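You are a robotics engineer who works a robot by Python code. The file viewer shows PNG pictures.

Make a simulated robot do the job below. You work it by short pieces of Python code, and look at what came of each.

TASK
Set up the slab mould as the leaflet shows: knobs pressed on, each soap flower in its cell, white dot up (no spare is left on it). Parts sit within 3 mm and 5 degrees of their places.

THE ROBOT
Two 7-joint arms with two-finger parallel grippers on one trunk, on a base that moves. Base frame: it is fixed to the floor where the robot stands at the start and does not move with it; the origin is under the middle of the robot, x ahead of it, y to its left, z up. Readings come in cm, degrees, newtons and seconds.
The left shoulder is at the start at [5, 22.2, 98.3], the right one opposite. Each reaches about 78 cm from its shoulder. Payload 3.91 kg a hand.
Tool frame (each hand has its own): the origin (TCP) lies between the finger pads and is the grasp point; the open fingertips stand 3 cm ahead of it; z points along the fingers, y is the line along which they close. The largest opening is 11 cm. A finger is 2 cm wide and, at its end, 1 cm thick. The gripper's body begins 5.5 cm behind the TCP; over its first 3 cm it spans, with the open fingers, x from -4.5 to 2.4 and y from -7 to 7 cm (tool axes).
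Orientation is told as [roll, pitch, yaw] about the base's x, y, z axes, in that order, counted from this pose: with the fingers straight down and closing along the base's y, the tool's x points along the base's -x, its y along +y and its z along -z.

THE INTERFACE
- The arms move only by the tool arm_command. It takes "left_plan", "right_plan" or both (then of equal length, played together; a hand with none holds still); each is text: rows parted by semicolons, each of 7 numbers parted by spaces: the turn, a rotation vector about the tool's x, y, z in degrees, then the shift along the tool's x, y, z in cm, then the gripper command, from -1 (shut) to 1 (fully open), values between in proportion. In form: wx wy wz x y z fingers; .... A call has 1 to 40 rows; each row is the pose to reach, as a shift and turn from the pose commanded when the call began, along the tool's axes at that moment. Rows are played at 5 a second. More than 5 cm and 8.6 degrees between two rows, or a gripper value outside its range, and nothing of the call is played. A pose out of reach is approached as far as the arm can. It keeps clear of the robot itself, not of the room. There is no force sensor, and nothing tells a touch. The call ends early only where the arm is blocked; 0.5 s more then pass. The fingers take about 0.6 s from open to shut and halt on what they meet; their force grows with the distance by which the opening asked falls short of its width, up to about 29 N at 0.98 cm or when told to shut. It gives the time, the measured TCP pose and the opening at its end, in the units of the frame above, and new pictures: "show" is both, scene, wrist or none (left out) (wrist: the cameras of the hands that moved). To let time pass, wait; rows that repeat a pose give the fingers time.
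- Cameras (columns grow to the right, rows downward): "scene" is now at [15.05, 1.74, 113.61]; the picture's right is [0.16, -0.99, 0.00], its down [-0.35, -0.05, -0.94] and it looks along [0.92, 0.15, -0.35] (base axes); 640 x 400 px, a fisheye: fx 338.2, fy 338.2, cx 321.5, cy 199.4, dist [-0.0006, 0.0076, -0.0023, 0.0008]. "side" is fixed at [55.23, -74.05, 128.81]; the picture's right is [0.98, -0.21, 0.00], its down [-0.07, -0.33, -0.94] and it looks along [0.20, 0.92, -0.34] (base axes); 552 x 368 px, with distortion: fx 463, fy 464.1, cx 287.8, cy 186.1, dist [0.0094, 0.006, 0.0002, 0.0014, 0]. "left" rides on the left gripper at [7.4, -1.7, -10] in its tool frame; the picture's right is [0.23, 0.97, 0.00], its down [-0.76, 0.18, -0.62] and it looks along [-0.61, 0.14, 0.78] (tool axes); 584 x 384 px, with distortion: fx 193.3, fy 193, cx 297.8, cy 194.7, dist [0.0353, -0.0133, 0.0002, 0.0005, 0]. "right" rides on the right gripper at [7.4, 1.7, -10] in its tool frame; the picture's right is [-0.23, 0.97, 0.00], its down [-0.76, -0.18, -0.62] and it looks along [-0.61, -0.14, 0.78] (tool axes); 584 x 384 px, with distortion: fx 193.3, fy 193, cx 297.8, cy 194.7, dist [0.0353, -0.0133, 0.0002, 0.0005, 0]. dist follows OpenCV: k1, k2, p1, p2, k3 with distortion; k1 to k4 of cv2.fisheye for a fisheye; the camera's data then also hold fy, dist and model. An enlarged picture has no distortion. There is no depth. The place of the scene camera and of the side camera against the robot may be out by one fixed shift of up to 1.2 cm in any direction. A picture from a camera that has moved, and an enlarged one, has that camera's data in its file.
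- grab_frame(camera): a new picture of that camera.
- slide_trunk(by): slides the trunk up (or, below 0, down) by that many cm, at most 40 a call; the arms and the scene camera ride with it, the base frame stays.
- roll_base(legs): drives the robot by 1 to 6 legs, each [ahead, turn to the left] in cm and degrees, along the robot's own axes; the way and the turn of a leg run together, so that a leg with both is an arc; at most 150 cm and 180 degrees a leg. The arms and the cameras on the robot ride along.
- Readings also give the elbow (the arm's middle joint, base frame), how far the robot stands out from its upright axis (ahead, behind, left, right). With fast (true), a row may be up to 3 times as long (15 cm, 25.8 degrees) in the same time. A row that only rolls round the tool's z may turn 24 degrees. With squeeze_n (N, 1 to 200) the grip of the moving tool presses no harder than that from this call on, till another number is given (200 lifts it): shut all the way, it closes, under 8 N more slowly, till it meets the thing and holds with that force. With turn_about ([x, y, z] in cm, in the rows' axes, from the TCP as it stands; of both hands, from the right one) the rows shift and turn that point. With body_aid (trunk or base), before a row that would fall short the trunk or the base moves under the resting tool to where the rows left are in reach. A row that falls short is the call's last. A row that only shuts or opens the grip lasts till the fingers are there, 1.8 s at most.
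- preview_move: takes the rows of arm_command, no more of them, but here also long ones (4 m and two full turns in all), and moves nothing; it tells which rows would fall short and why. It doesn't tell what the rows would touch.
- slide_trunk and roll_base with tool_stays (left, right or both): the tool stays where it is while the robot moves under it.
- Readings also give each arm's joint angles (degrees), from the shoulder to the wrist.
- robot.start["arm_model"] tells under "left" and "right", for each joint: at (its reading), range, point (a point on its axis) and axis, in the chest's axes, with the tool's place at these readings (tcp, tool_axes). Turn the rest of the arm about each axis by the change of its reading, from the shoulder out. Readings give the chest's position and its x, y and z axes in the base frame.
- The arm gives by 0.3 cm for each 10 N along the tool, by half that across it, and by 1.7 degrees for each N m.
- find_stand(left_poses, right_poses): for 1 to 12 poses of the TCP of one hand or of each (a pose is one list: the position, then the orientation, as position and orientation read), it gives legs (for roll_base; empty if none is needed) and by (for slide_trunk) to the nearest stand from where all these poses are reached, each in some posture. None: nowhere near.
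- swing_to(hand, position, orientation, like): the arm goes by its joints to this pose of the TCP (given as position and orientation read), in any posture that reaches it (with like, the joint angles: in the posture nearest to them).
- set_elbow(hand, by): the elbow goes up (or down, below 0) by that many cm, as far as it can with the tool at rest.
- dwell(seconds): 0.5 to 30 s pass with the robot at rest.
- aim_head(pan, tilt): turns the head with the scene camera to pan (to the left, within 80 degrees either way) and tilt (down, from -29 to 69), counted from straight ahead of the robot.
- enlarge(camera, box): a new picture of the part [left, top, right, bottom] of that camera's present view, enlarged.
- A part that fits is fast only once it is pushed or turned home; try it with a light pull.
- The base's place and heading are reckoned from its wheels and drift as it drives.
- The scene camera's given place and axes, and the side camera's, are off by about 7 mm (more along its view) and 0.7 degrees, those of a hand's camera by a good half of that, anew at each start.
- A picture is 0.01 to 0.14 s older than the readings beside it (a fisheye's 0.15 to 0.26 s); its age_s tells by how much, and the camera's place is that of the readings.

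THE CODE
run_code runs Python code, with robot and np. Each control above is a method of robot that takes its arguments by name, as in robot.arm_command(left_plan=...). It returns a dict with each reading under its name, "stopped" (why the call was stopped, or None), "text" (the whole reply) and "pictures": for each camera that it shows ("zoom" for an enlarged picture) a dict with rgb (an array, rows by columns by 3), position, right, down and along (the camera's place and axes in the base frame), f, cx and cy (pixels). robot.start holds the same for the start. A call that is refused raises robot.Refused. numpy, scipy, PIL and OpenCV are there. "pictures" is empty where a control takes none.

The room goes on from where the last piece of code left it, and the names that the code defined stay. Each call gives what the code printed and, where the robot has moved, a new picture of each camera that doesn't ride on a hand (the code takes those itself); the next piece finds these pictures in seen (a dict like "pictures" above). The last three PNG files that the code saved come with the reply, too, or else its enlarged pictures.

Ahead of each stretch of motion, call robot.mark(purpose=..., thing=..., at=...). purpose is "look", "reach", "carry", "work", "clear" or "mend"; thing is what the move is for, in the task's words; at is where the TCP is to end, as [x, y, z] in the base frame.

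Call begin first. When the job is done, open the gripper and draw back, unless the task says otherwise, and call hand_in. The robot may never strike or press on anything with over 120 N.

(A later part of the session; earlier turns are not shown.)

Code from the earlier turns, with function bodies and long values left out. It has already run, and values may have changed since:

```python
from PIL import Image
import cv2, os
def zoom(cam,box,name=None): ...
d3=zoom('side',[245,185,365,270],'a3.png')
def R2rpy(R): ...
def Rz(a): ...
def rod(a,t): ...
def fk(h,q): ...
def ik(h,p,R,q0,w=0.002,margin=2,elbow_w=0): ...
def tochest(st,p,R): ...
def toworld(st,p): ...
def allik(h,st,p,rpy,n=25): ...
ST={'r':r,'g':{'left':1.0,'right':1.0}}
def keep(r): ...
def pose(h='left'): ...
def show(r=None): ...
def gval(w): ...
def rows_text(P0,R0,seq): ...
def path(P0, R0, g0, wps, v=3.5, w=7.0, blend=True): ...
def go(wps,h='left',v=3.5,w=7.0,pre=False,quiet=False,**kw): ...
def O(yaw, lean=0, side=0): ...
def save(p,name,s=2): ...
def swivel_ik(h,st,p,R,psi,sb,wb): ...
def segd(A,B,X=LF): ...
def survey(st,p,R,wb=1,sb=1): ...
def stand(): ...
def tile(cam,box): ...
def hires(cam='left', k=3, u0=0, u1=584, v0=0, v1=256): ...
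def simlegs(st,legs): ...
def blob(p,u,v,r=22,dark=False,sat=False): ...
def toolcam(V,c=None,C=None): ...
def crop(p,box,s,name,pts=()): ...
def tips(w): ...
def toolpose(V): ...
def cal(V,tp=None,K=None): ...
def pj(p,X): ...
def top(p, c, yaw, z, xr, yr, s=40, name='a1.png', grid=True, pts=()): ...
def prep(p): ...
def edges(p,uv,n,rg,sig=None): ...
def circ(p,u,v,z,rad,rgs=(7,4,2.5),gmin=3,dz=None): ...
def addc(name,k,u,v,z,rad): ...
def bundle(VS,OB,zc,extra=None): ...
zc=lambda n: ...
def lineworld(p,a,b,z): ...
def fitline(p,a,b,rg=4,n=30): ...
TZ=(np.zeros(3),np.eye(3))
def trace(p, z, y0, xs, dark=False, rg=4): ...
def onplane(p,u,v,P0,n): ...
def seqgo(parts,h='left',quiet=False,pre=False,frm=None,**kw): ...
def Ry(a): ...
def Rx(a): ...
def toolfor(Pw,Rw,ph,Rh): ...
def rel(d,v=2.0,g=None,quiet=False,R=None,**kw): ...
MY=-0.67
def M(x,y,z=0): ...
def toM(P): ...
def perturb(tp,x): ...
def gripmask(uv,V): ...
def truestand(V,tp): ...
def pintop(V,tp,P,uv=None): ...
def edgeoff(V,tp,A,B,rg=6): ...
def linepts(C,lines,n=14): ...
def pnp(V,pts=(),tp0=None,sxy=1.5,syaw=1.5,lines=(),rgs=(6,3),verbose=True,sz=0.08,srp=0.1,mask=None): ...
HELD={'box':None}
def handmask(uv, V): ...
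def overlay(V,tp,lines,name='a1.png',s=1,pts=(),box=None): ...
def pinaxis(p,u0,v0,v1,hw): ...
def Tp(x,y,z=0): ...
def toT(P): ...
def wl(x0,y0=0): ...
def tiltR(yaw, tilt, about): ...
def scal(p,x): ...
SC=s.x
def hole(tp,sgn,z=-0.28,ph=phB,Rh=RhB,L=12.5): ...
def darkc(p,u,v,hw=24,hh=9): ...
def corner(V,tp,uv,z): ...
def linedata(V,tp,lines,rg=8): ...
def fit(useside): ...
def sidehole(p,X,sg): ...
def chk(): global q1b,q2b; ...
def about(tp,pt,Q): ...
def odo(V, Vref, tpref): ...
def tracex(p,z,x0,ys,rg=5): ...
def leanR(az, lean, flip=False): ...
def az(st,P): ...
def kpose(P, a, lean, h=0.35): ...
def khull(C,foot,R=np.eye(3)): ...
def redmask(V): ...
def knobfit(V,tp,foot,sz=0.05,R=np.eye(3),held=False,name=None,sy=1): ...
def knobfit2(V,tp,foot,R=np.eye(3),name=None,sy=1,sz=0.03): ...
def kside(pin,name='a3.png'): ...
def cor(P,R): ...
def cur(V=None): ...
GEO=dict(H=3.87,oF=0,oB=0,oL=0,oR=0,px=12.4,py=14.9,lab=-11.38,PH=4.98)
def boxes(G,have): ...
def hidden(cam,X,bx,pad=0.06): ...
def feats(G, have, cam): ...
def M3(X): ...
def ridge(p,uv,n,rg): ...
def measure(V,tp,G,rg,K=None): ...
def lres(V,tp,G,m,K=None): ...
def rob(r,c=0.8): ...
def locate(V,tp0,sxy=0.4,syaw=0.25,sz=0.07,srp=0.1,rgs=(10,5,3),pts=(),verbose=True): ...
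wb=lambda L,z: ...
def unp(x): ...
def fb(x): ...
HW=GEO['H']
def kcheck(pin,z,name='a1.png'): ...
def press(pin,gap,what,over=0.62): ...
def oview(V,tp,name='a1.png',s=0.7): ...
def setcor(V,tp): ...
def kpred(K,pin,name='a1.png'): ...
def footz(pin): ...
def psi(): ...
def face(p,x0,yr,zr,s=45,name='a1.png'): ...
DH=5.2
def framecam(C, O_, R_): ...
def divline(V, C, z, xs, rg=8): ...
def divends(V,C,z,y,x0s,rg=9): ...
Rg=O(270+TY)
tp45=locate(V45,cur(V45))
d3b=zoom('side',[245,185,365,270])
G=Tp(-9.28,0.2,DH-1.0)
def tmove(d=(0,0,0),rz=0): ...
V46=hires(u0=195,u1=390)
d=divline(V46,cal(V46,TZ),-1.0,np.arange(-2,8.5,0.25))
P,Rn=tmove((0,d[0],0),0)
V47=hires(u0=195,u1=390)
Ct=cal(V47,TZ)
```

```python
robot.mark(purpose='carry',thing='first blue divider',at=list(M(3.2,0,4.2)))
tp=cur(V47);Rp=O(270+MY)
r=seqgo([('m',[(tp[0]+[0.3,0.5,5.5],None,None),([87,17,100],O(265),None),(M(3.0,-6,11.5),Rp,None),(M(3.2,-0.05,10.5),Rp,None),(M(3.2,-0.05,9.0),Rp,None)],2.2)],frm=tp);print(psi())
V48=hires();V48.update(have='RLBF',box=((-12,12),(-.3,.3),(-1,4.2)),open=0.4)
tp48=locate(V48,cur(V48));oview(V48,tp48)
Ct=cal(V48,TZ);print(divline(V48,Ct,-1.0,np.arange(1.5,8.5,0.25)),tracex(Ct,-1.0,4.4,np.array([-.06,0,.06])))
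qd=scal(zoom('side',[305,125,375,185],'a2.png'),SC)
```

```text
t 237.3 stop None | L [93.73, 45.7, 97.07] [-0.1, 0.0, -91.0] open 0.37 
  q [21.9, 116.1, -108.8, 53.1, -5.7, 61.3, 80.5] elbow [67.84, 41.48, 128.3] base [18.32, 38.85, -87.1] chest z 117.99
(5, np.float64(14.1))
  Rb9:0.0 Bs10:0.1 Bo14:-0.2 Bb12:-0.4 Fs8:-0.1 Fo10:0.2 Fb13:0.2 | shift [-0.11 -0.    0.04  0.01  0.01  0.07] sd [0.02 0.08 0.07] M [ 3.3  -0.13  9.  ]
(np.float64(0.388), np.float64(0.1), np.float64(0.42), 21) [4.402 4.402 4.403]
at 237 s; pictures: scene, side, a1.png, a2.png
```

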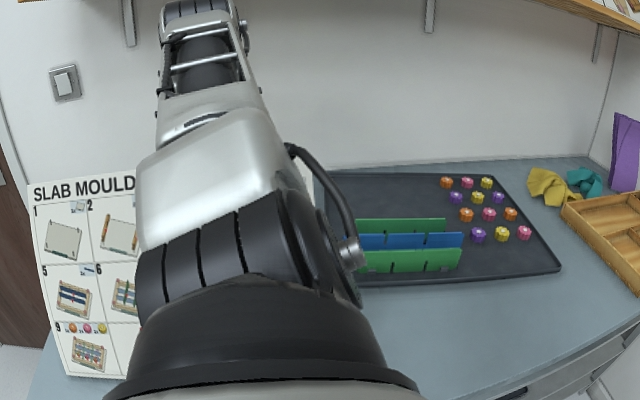

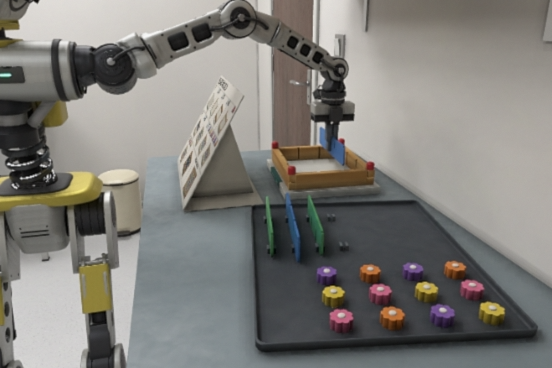

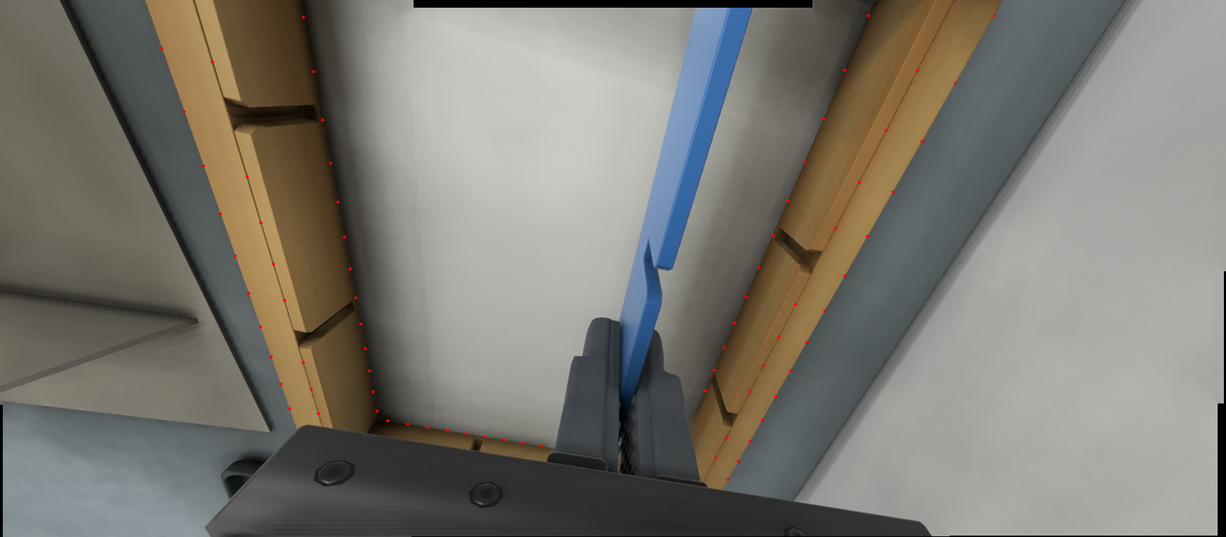

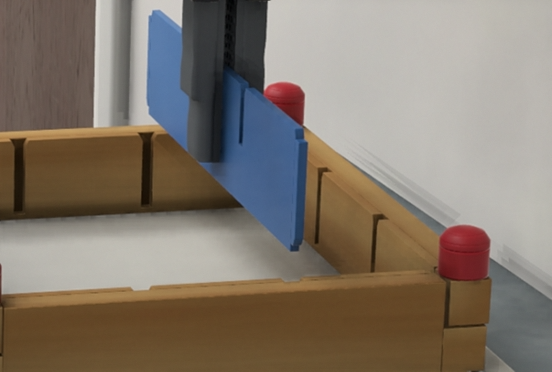

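```python
_feats0=feats
GEO.update(gs=3.2,gl=3.94,gw=0.29)
def feats(G,have,cam):
    F=_feats0(G,have,cam);X=[F[0]];Tn=[F[1]];dk=[F[2]];lab=[F[3]]
    for k,ax,sg,c,g in (('R',1,-1,11.6,G['gs']),('L',1,1,11.6,G['gs']),('B',0,1,9.35,G['gl']),('F',0,-1,9.35,G['gl'])):
        if k not in have or sg*G['_cam'][ax]-c>-3: continue
        for s_ in (-1,1):
            for e in (-1,1):
                P=np.zeros((3,3));P[:,ax]=sg*(c+0.02)+G['o'+k];P[:,1-ax]=s_*g+e*G['gw'];P[:,2]=[1.0,2.0,3.0]
                X.append(P);Tn.append(np.tile([0,0,1.],(3,1)));dk.append(np.zeros(3,bool));lab.append(np.full(3,k+'g',object))
    return [np.concatenate(a) for a in (X,Tn,dk,lab)]
tp48=locate(V48,tp48,rgs=(4,3));m=measure(V48,tp48,GEO,3);res=lres(V48,tp48,GEO,m);print([(l,round(x,1)) for l,x in zip(m['lab'],res) if l[1]=='g'])
print(trace(Ct,-1.0,0.2,np.array([8,7,6,5,3,2.])),R2rpy(Rz(-MY)@tp48[1]))
def divpts(tp,L,x0=0.03,zt=-0.98,yaw=0):
    P=[(s*L,y,z) for s in (-1,1) for y in (-.2,.2) for z in (zt+0.4,zt+4.55)]+[(s*(L-.5),y,z) for s in (-1,1) for y in (-.2,.2) for z in (zt,zt+5.2)]
    return (np.array(P)@Rz(yaw).T+[x0,0,0])@tp[1].T+tp[0]
qa_=scal(zoom('side',[332,145,360,178]),SC);qb_=scal(zoom('side',[314,123,342,156]),SC);ims=[]
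for q_,sg in ((qa_,-1),(qb_,1)):
    im=q_['rgb'].copy()
    for u,v in pj(q_,divpts(tp48,12.0)): cv2.circle(im,(int(u*8),int(v*8)),14,(255,0,0),-1,cv2.LINE_AA,3)
    for u,v in pj(q_,np.array([M(3.2+e,sg*yy,z) for e,z in ((-.42,HW),(.42,HW),(-.28,3),(.28,3)) for yy in (11.6,12.1)])): cv2.circle(im,(int(u*8),int(v*8)),12,(0,255,0),-1,cv2.LINE_AA,3)
    ims.append(im[:,130:430])
Image.fromarray(np.hstack(ims)).resize((1200,744),Image.BICUBIC).save('a1.png')
```

```text
Rb9:-0.5 Bs10:0.2 Bo14:-0.1 Bb12:-0.3 Fs8:-0.1 Fo10:0.2 Fb13:0.3 Bg12:0.2 Fg12:0.3 | shift [ 0.01  0.04  0.   -0.    0.02  0.04] sd [0.02 0.02 0.06] M [ 3.3  -0.08  9.  ]
[('Bg', np.float64(-0.6)), ('Bg', np.float64(-0.5)), ('Bg', np.float64(-0.7)), ('Bg', np.float64(0.1)), ('Bg', np.float64(0.1)), ('Bg', np.float64(0.2)), ('Bg', np.float64(0.3)), ('Bg', np.float64(0.3)), ('Bg', np.float64(0.1)), ('Bg', np.float64(1.7)), ('Bg', np.float64(1.7)), ('Bg', np.float64(1.9)), ('Fg', np.float64(0.7)), ('Fg', np.float64(0.9)), ('Fg', np.float64(1.2)), ('Fg', np.float64(0.1)), ('Fg', np.float64(0.3)), ('Fg', np.float64(0.3)), ('Fg', np.float64(0.2)), ('Fg', np.float64(0.7)), ('Fg', np.float64(0.8)), ('Fg', np.float64(-1.7)), ('Fg', np.float64(-1.5)), ('Fg', np.float64(-1.4))]
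[0.189 0.188 0.19  0.19  0.19  0.196] [ -0.161   0.077 -90.134]
at 237 s; pictures: a1.png
```

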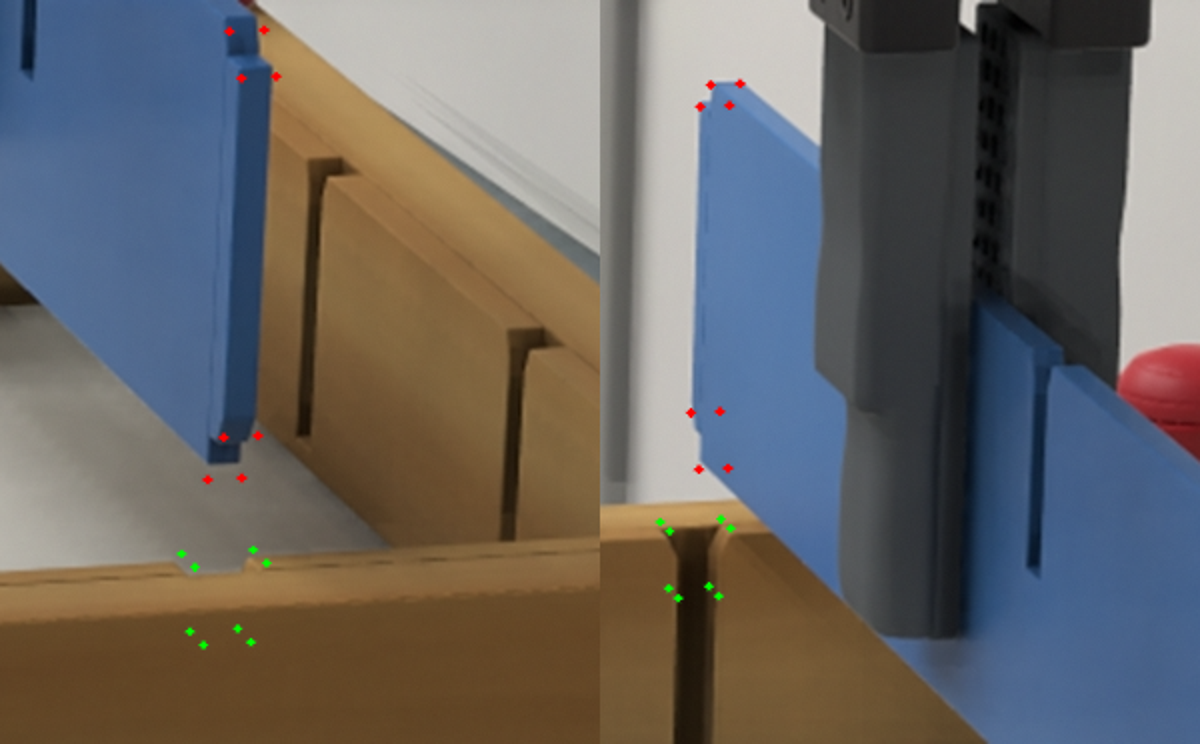

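```python
P=tp48[0]+[-0.12,0.05,0]
r=seqgo([('m',[(P+[0,0,-0.4],None,None)],0.5),('m',[(P+[0,0,-2.0],None,None)],0.5)],frm=tp48)
def dcheck(z=-1.0):
    V=hires(u0=195,u1=390);Ct=cal(V,TZ);print(trace(Ct,z,0.2,np.array([8,7,6,5,3,2.])),tracex(Ct,z,4.4,np.array([0.]),rg=8));return V
V49=dcheck();a=zoom('side',[305,125,375,185],'a2.png')
```

```text
t 239.1 stop None | L [93.42, 45.85, 95.21] [-0.1, 0.1, -91.0] open 0.37 
  q [23.1, 114.3, -110.7, 53.6, -5.0, 58.9, 80.2] elbow [68.04, 41.5, 127.7] base [18.32, 38.85, -87.1] chest z 117.99
[0.186 0.189 0.19  0.19  0.19  0.196] [4.403]
at 239 s; pictures: scene, side, a2.png
```

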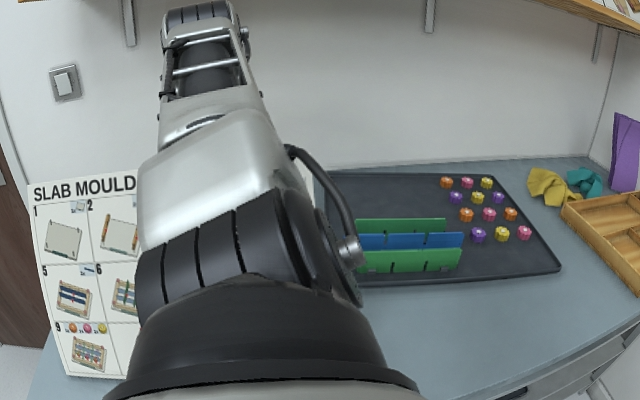

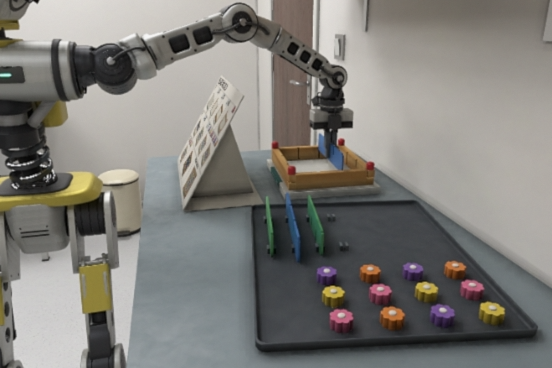

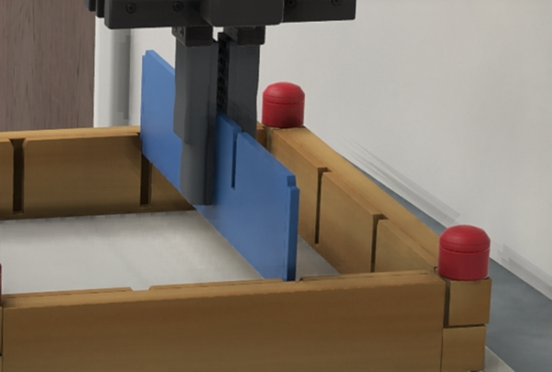

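```python
Pc,Rc=ST['cmd']
r=seqgo([('m',[(Pc+[0,0,-2.88],None,None)],1.0)],frm=ST['cmd']);V49=dcheck()
robot.mark(purpose='clear',thing='first blue divider',at=list(M(2,-4,12)))
r=seqgo([('g',gval(1.9),1)],frm=ST['cmd'],quiet=True)
a=zoom('side',[305,135,375,190],'a3.png')
setcor(V48,tp48)
G=Tp(-18.56,-0.1,DH-1.0);tp=cur()
robot.mark(purpose='reach',thing='second blue divider',at=list(G))
r=seqgo([('m',[(tp[0]+[0,0,6],None,None),([88,36,100],O(268),None),([79,19,99],O(264),None),(G+[0,0,5.5],Rg,None)],4.0,8),('m',[(G,Rg,None)],2.2),('g',gval(1.9),1)],frm=tp)
V50=hires(u0=195,u1=390);V50['open']=1.9;Ct=cal(V50,TZ)
print(divline(V50,Ct,-1.0,np.arange(-2,8.5,0.25)),toT(cur(V50)[0]))
_=top(Ct,(0,0),0,-1.0,(-4,9),(-1.5,1.5),s=50,name='a2.png',pts=[(x,y) for x in (3.5,4.38) for y in (-.2,.2)])
```

```text
t 240.3 stop None | L [93.48, 45.68, 92.27] [-0.2, 0.0, -91.0] open 0.37 
  q [25.6, 110.5, -114.5, 51.8, -3.1, 56.7, 79.3] elbow [68.73, 41.1, 125.47] base [18.32, 38.85, -87.1] chest z 117.99
[0.182 0.183 0.182 0.183 0.187 0.194] [4.394]
cor [ 0.017 -0.288  0.   ] 0.21
t 245.1 stop None | L [75.03, 10.73, 90.21] [0.3, 0.2, -96.6] open 1.85 
  q [-37.0, 133.4, -31.9, 93.3, -19.9, 31.9, 133.7] elbow [63.23, 23.0, 132.53] base [18.32, 38.85, -87.1] chest z 117.97
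(np.float64(-0.03), np.float64(0.22), np.float64(0.4), 33) [-18.449  -0.105   3.989]
at 245 s; pictures: scene, side, a3.png, a2.png
```

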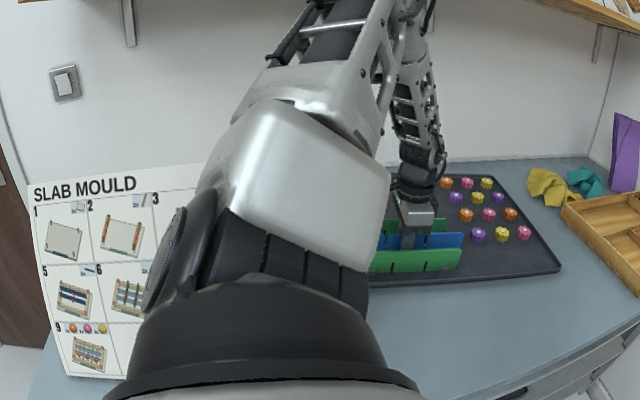

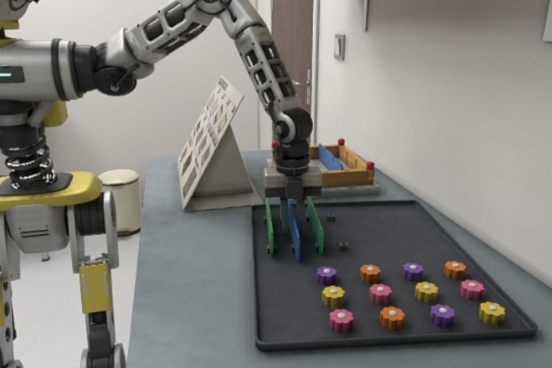

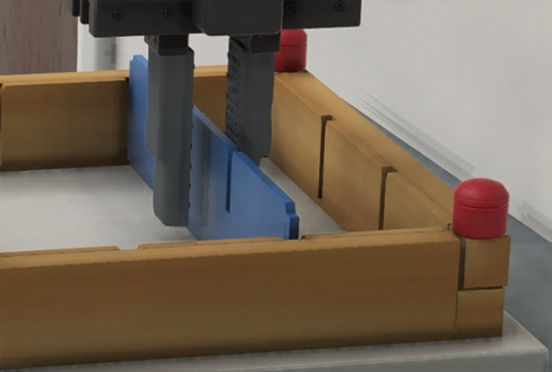

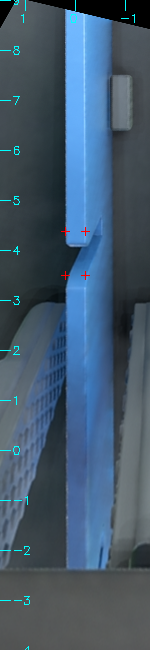

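```python
V=hires(u0=195,u1=390);V['open']=1.85;V['have']=''
Ct=cal(V,TZ)
for z in (-1.0,-1.1,-1.2):
    print(z,tracex(Ct,z,4.4,np.array([0.]),rg=14),tracex(Ct,z,3.5,np.array([0.]),rg=14), divline(V,Ct,z,np.arange(-9,9,.25)))
save(V,'a1.png',1.3)
print(toT(cur(V)[0]), toT(ST['cmd'][0]))
```

```text
-1.0 [4.181] [3.746] (np.float64(-0.033), np.float64(0.25), np.float64(0.41), 34)
-1.1 [4.195] [3.744] (np.float64(-0.049), np.float64(0.25), np.float64(0.4), 34)
-1.2 [4.196] [3.743] (np.float64(-0.07), np.float64(0.26), np.float64(0.4), 33)
[-18.449  -0.105   3.989] [-18.56  -0.1    4.2 ]
at 245 s; pictures: a1.png
```

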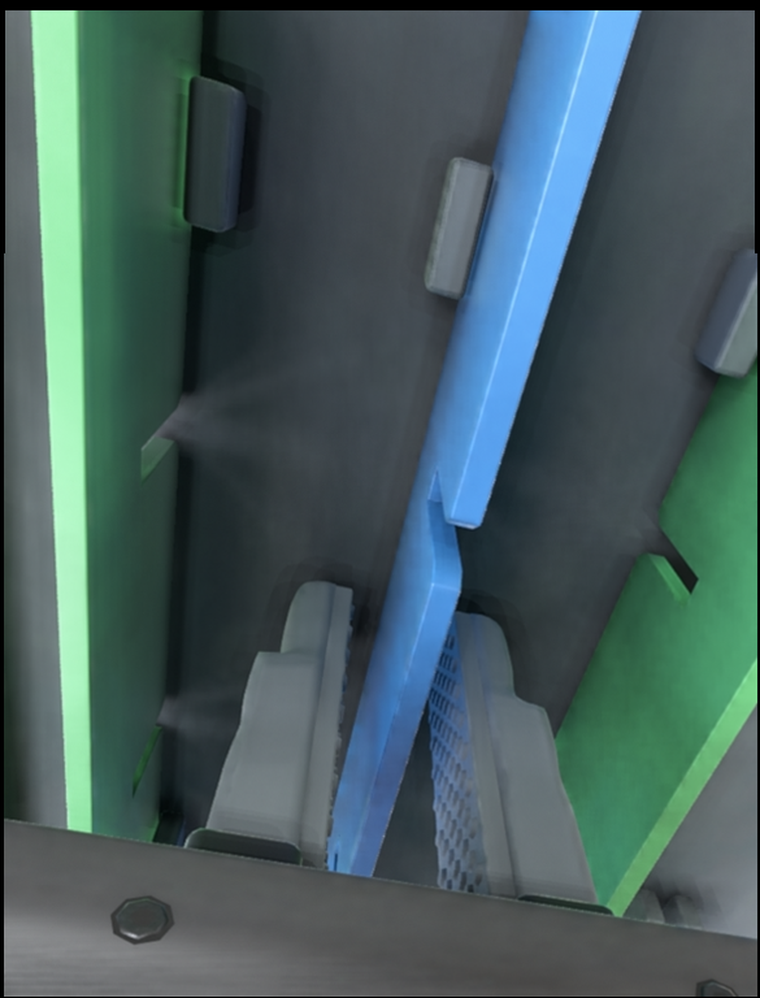

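```python
P,R=tmove((-0.22,-0.04,0),0.25)
robot.mark(purpose='reach',thing='second blue divider',at=P.round(1).tolist())
seqgo([('m',[(P,R,gval(1.5))],0.6),('g',-1,3)],frm=ST['cmd'])
robot.mark(purpose='carry',thing='second blue divider',at=M(-3.2,0,4.2).round(1).tolist())
seqgo([('m',[(P+[0,0,1.8],R,-1)],0.6)],frm=ST['cmd'])
V=hires(u0=195,u1=390);V['open']=ST['r']['left_opening'];V['have']=''
Ct=cal(V,TZ)
for z in (-1.0,-1.1,-1.2):
    print(z,tracex(Ct,z,4.4,np.array([0.]),rg=14), divline(V,Ct,z,np.arange(-9,9,.25)))
save(V,'a1.png',1.0)
```

```text
t 246.2 stop None | L [74.87, 10.63, 90.31] [0.2, 0.1, -97.1] open 0.34 
  q [-37.2, 133.5, -31.5, 93.2, -20.0, 32.1, 133.5] elbow [63.45, 23.24, 132.95] base [18.32, 38.85, -87.1] chest z 117.97
t 247.5 stop None | L [74.87, 10.6, 92.15] [0.2, 0.1, -97.1] open 0.34 
  q [-33.8, 135.3, -33.5, 94.5, -19.5, 33.7, 133.3] elbow [62.86, 23.62, 133.92] base [18.32, 38.85, -87.1] chest z 117.97
-1.0 [4.238] (np.float64(-0.01), np.float64(0.18), np.float64(0.41), 22)
-1.1 [4.271] (np.float64(-0.024), np.float64(0.16), np.float64(0.41), 22)
-1.2 [4.304] (np.float64(-0.035), np.float64(0.1), np.float64(0.4), 22)
at 248 s; pictures: scene, side, a1.png
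```

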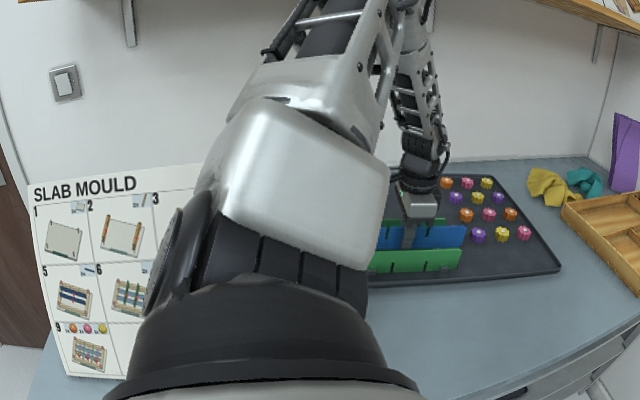

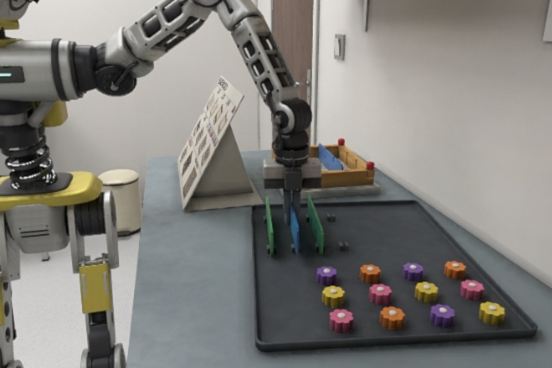

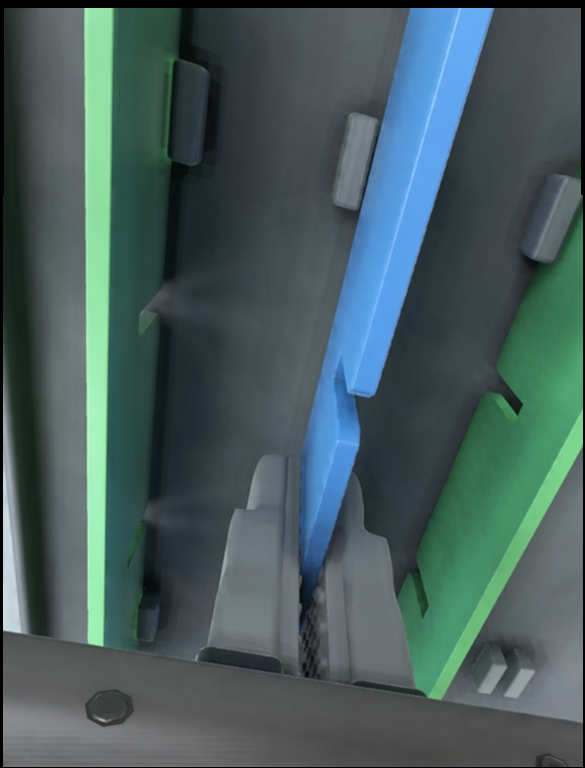

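```python
P,R=ST['cmd']
Pt=M(-3.2,0,9.0);Rt=O(270+MY)
wps=[(np.array([P[0],P[1],96.6]),R,-1),(np.array([77.0,12.5,98.2]),None,-1),(np.array([83.5,21,98.4]),O(266),-1),(np.array([86.6,38,98.0]),Rt,-1),(Pt,Rt,-1)]
print(seqgo([('m',wps,2.2)],frm=ST['cmd'],pre=True))
print(psi())
for w in wps[2:]: print(survey(stand(),w[0],w[1]))
```

```text
every row is in reach
(10, np.float64(14.8))
psi -20..80  best c 15.0 Ez 137 q [-21. 136. -60.  88.  -0.  45. 104.]
psi -60..75  best c 15.5 Ez 136 q [  1. 130. -91.  85.  -0.  46.  86.]
psi -65..70  best c 15.1 Ez 134 q [  13.  128. -106.   79.   -0.   47.   77.]
at 248 s; pictures: scene, side
```

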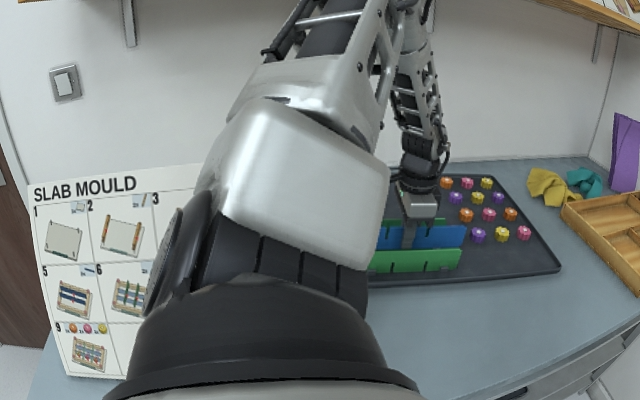

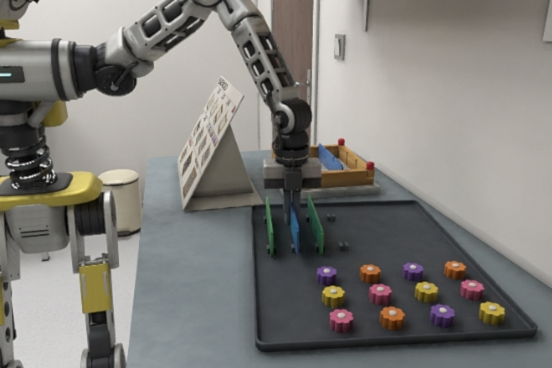

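```python
seqgo([('m',wps,2.2)],frm=ST['cmd'])
print(psi())
V=hires();V.update(have='RLBF1',box=None,open=ST['r']['left_opening'])
print(V50.get('box') if 'V50' in globals() else None, HELD)
print([ (k,globals()[k].get('box'),globals()[k].get('have')) for k in ['V44','V45','V46','V47','V48','V49'] if k in globals()])
V51=V
save(V,'a1.png',0.7)
```

```text
t 252.3 stop None | L [87.07, 46.07, 97.04] [0.1, 0.0, -90.9] open 0.34 
  q [25.2, 129.6, -106.4, 78.8, -16.4, 48.5, 86.4] elbow [64.34, 44.57, 133.43] base [18.32, 38.85, -87.1] chest z 117.96
(13, np.float64(14.5))
None {'box': None}
[('V44', None, None), ('V45', ((-12, 12), (-0.3, 0.3), (-0.3, 5)), 'RLBF'), ('V46', None, None), ('V47', None, None), ('V48', ((-12, 12), (-0.3, 0.3), (-1, 4.2)), 'RLBF'), ('V49', None, None)]
at 252 s; pictures: scene, side, a1.png
```

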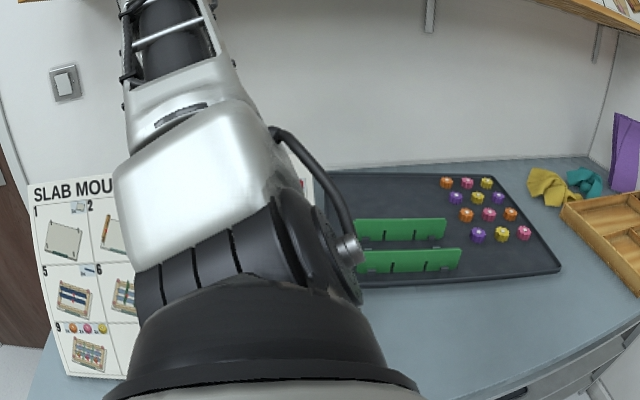

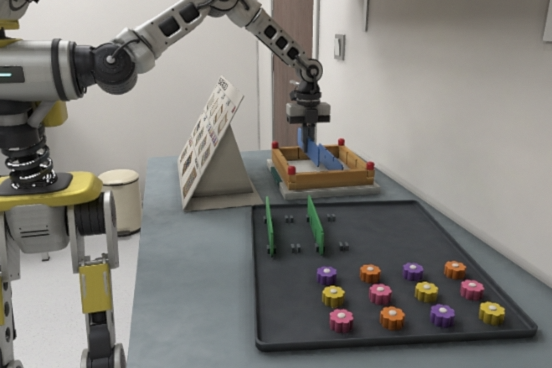

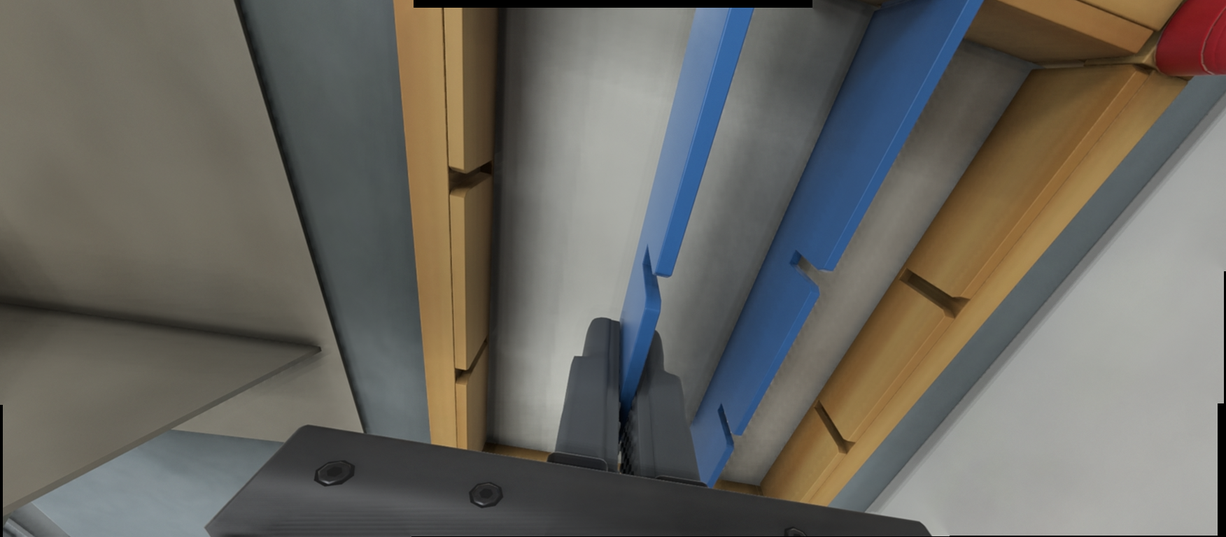

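```python
V['box']=((-12,12),(-0.3,0.3),(-1.1,4.2))
tp=locate(V,cur(V))
print('cmd M',toM(ST['cmd'][0]),'tp rpy',R2rpy(tp[1]),'want',270+MY-360)
Ct=cal(V,TZ)
print(tracex(Ct,-1.1,4.4,np.array([0.]),rg=14),trace(Ct,-1.1,0.2,np.array([8,7,6,5,3,2.])))
oview(V,tp,'a1.png')
Z=scal(zoom('side',[270,115,360,195]),SC)
pts=pj(Z,divpts(tp,12.1,x0=-0.13,zt=-1.1))
h,w=Z['rgb'].shape[:2]
crop(Z,(0,0,w,h),2,'a2.png',pts)
```

```text
Rb5:-1.2 Ls2:0.6 Bs11:0.1 Bo13:0.3 Bb16:-0.5 Fs9:-0.1 Fo11:0.4 Fb3:-2.2 Bg12:-0.7 Fg12:0.4 | shift [ 0.09  0.03 -0.05 -0.02  0.02  0.  ] sd [0.02 0.02 0.07] M [-3.21  0.24  8.84]
cmd M [-3.2 -0.   9. ] tp rpy [  0.044   0.017 -90.708] want -90.67000000000002
[4.28] [0.191 0.192 0.193 0.195 0.197 0.199]
at 252 s; pictures: a1.png, a2.png
```

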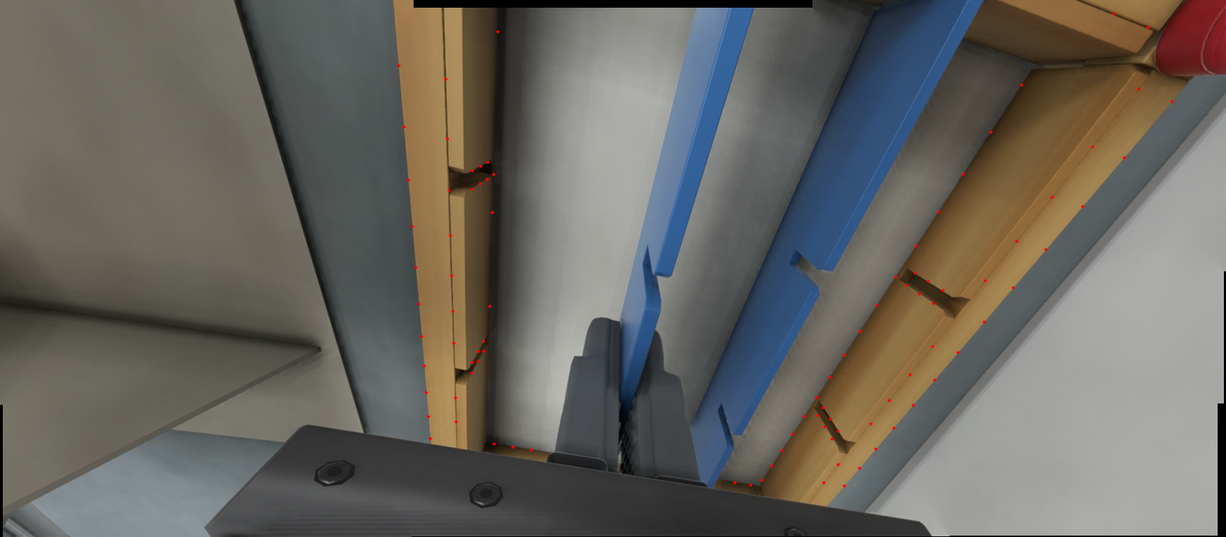

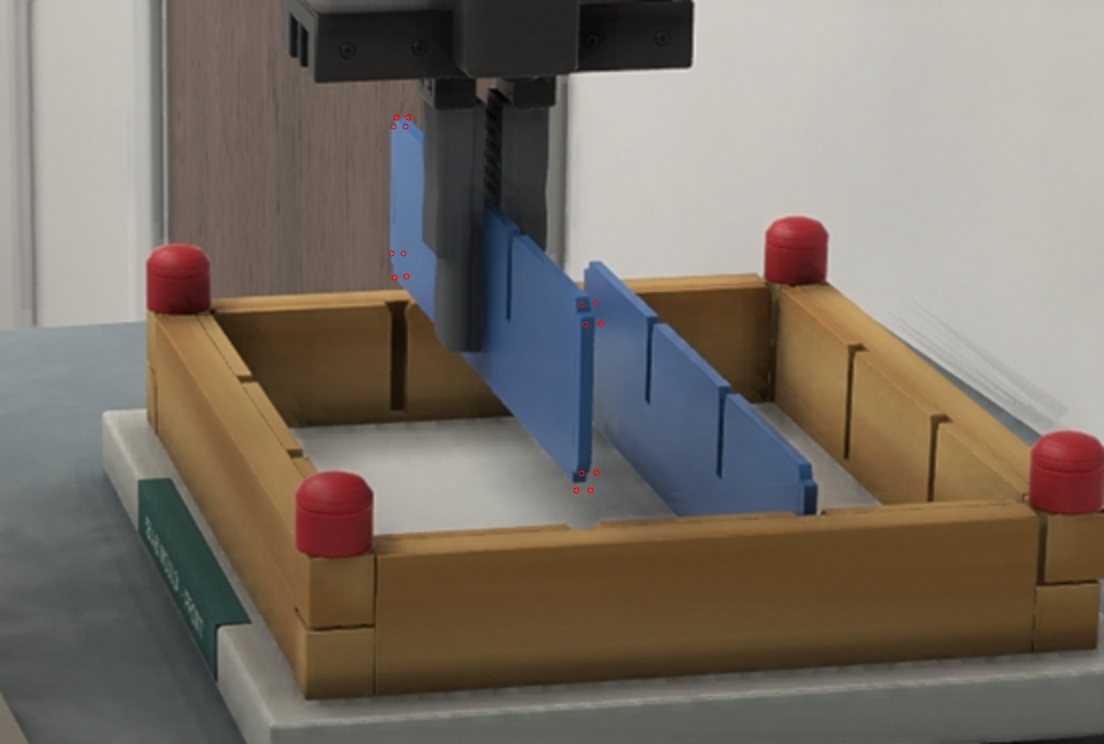

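```python
tp1=(M(3.2,0,4.2),O(270+MY))
p1=pj(Z,divpts(tp1,12.1,x0=0,zt=-1.0))
g=pj(Z,np.array([M(-3.2+e,s*11.6,3.93) for e in (-.29,.29) for s in (-1,1)]+[M(-3.2+e,11.6,0) for e in (-.29,.29)]))
crop(Z,(170,40,430,280),4,'a2.png',np.r_[pts,p1,g])
```

```text
at 252 s; pictures: a2.png
```

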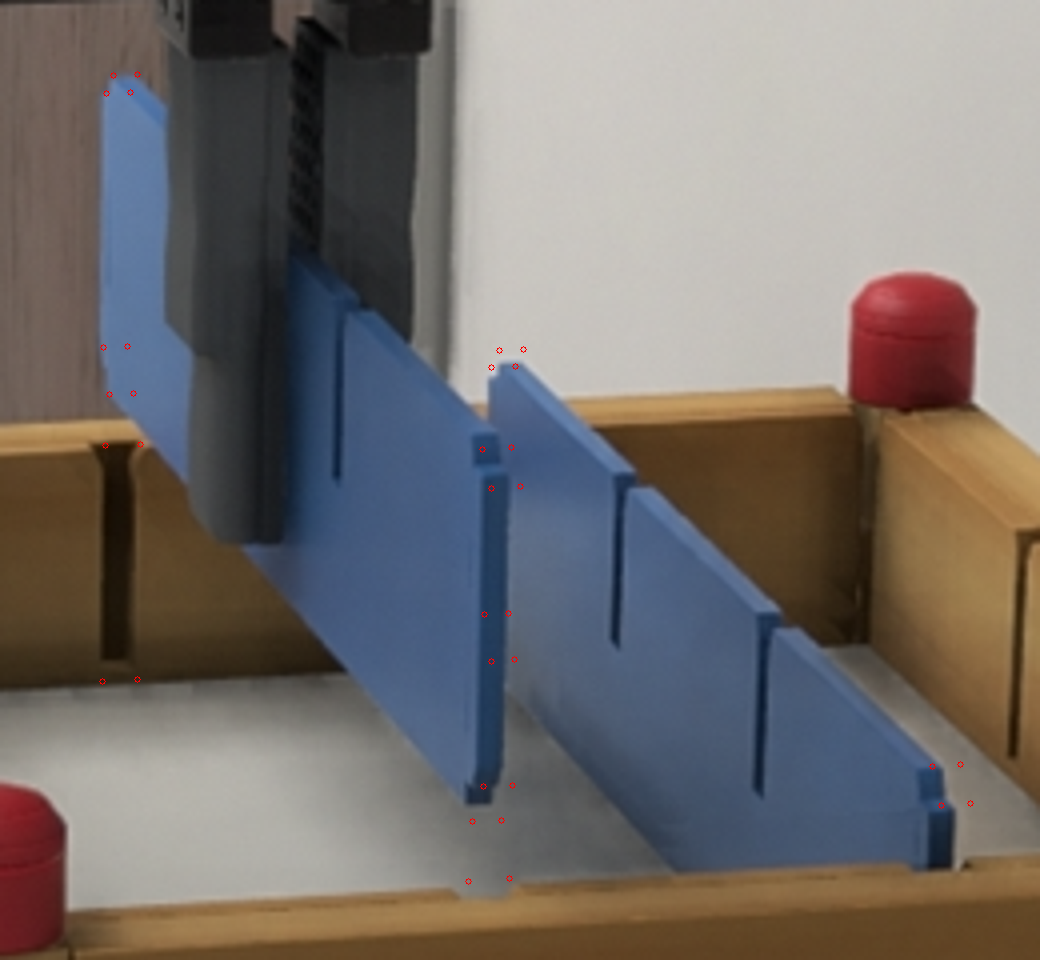

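```python
setcor(V,tp)
P,R=ST['cmd']
P1=P+[0,-0.12,-0.3];P2=P+[0,-0.12,-2.2]
seqgo([('m',[(P1,R,-1),(P2,R,-1)],0.6)],frm=ST['cmd'])
V=hires();V.update(have='RLBF1',box=((-12,12),(-0.3,0.3),(-1.1,4.2)),open=ST['r']['left_opening'])
tp=locate(V,cur(V));Ct=cal(V,TZ)
print(tracex(Ct,-1.1,4.4,np.array([0.]),rg=14),trace(Ct,-1.1,0.2,np.array([8,7,6,5,3,2.])))
Z=scal(zoom('side',[270,115,360,195]),SC)
crop(Z,(150,40,450,330),3,'a2.png',pj(Z,divpts(tp,12.1,x0=-0.13,zt=-1.1)))
```

```text
cor [ 0.101 -0.286  0.   ] 0.21
t 253.8 stop None | L [87.08, 45.79, 94.88] [0.1, 0.1, -90.9] open 0.34 
  q [26.0, 126.9, -107.8, 78.4, -16.0, 46.0, 86.5] elbow [65.01, 44.2, 132.45] base [18.32, 38.85, -87.1] chest z 117.96
  Lb2:0.4 Bs9:-0.1 Bo11:0.3 Bb15:-0.6 Fs7:-0.1 Fo9:0.6 Fb7:-0.9 Bg12:-0.0 Fg12:0.3 | shift [ 0.01 -0.02  0.04 -0.02  0.01 -0.  ] sd [0.02 0.02 0.07] M [-3.17 -0.03  6.75]
[4.281] [0.189 0.19  0.192 0.196 0.195 0.199]
at 254 s; pictures: scene, side, a2.png
```

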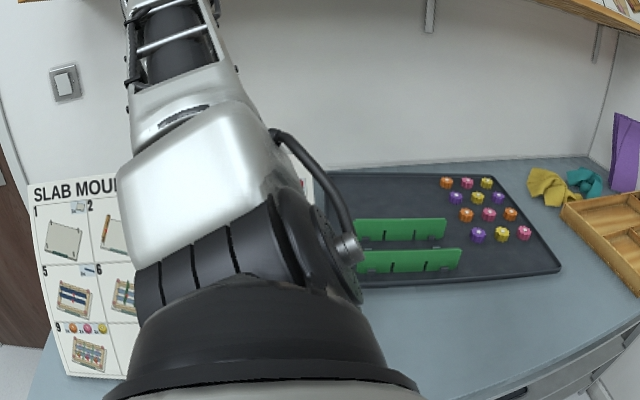

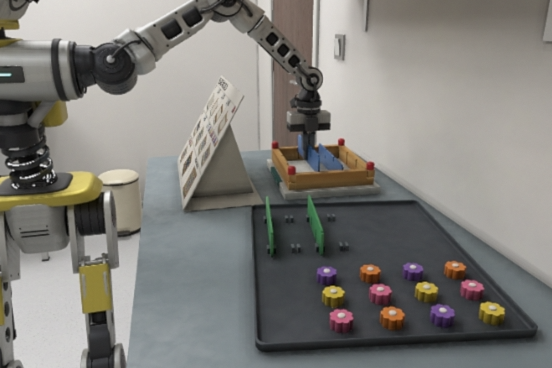

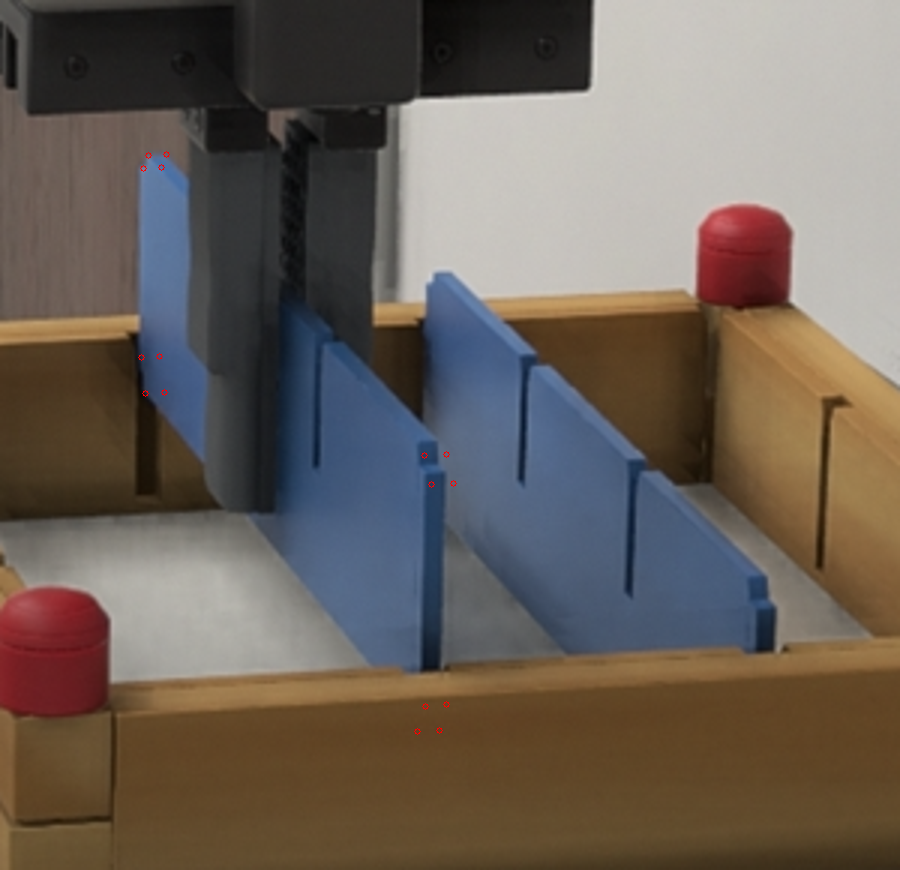

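```python
def zof(Z,x,y,v):
    zs=np.linspace(0,12,241);vv=pj(Z,np.array([M(x,y,z) for z in zs]))[:,1];return float(np.interp(-v,-vv,zs))
f=lambda v:(v+.5)/3-.5+40
print('held near',zof(Z,-3.2,-11.6,f(442)),'far',zof(Z,-3.2,11.6,f(156)))
print('seated near',zof(Z,3.2,-11.6,f(576)),'far',zof(Z,3.2,11.6,f(273)))
```

```text
held near 8.00976364315151 far 7.801295365867822
seated near 5.155554481539684 far 4.962438836745358
at 254 s; pictures: none, as the robot has not moved
```

```python
P,R=ST['cmd']
P1=P+[0,0.05,-2.88]
seqgo([('m',[(P1,R,-1)],0.7)],frm=ST['cmd'])
Z=scal(zoom('side',[270,115,360,195]),SC)
crop(Z,(150,40,450,330),3,'a2.png')
# the green dividers' faces as seen earlier from the blue one's place
Ct=cal(V50,TZ)
def face(C,V,y,xr,zr,s=50):
    xs=np.arange(xr[0],xr[1],1/s);zs=np.arange(zr[0],zr[1],1/s);Zz,X=np.meshgrid(zs,xs,indexing='ij')
    uv=pj(C,np.stack([X,0*X+y,Zz],-1)).astype(np.float32);im=cv2.remap(V['rgb'],uv[...,0],uv[...,1],cv2.INTER_CUBIC)
    for x in range(int(np.ceil(xr[0])),int(xr[1])+1):
        u=int(round((x-xr[0])*s));cv2.line(im,(u,0),(u,12),(255,255,0),1);cv2.putText(im,str(x),(u-6,24),0,0.4,(255,255,0),1)
    for z in range(int(np.ceil(zr[0])),int(zr[1])+1):
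        v=int(round((z-zr[0])*s));cv2.line(im,(0,v),(12,v),(255,255,0),1);cv2.putText(im,str(z),(14,v+4),0,0.4,(255,255,0),1)
    return im
print(V50['rgb'].shape)
Image.fromarray(np.vstack([face(Ct,V50,s_*4.44,(-11,11),(-2,5)) for s_ in (1,-1)])).save('a1.png')
```

```text
t 255.4 stop None | L [86.93, 46.04, 91.87] [0.1, 0.2, -90.8] open 0.34 
  q [27.9, 123.1, -110.8, 77.1, -15.1, 43.1, 85.8] elbow [65.82, 44.13, 130.82] base [18.32, 38.85, -87.1] chest z 117.96
(768, 585, 3)
at 255 s; pictures: scene, side, a2.png, a1.png
```

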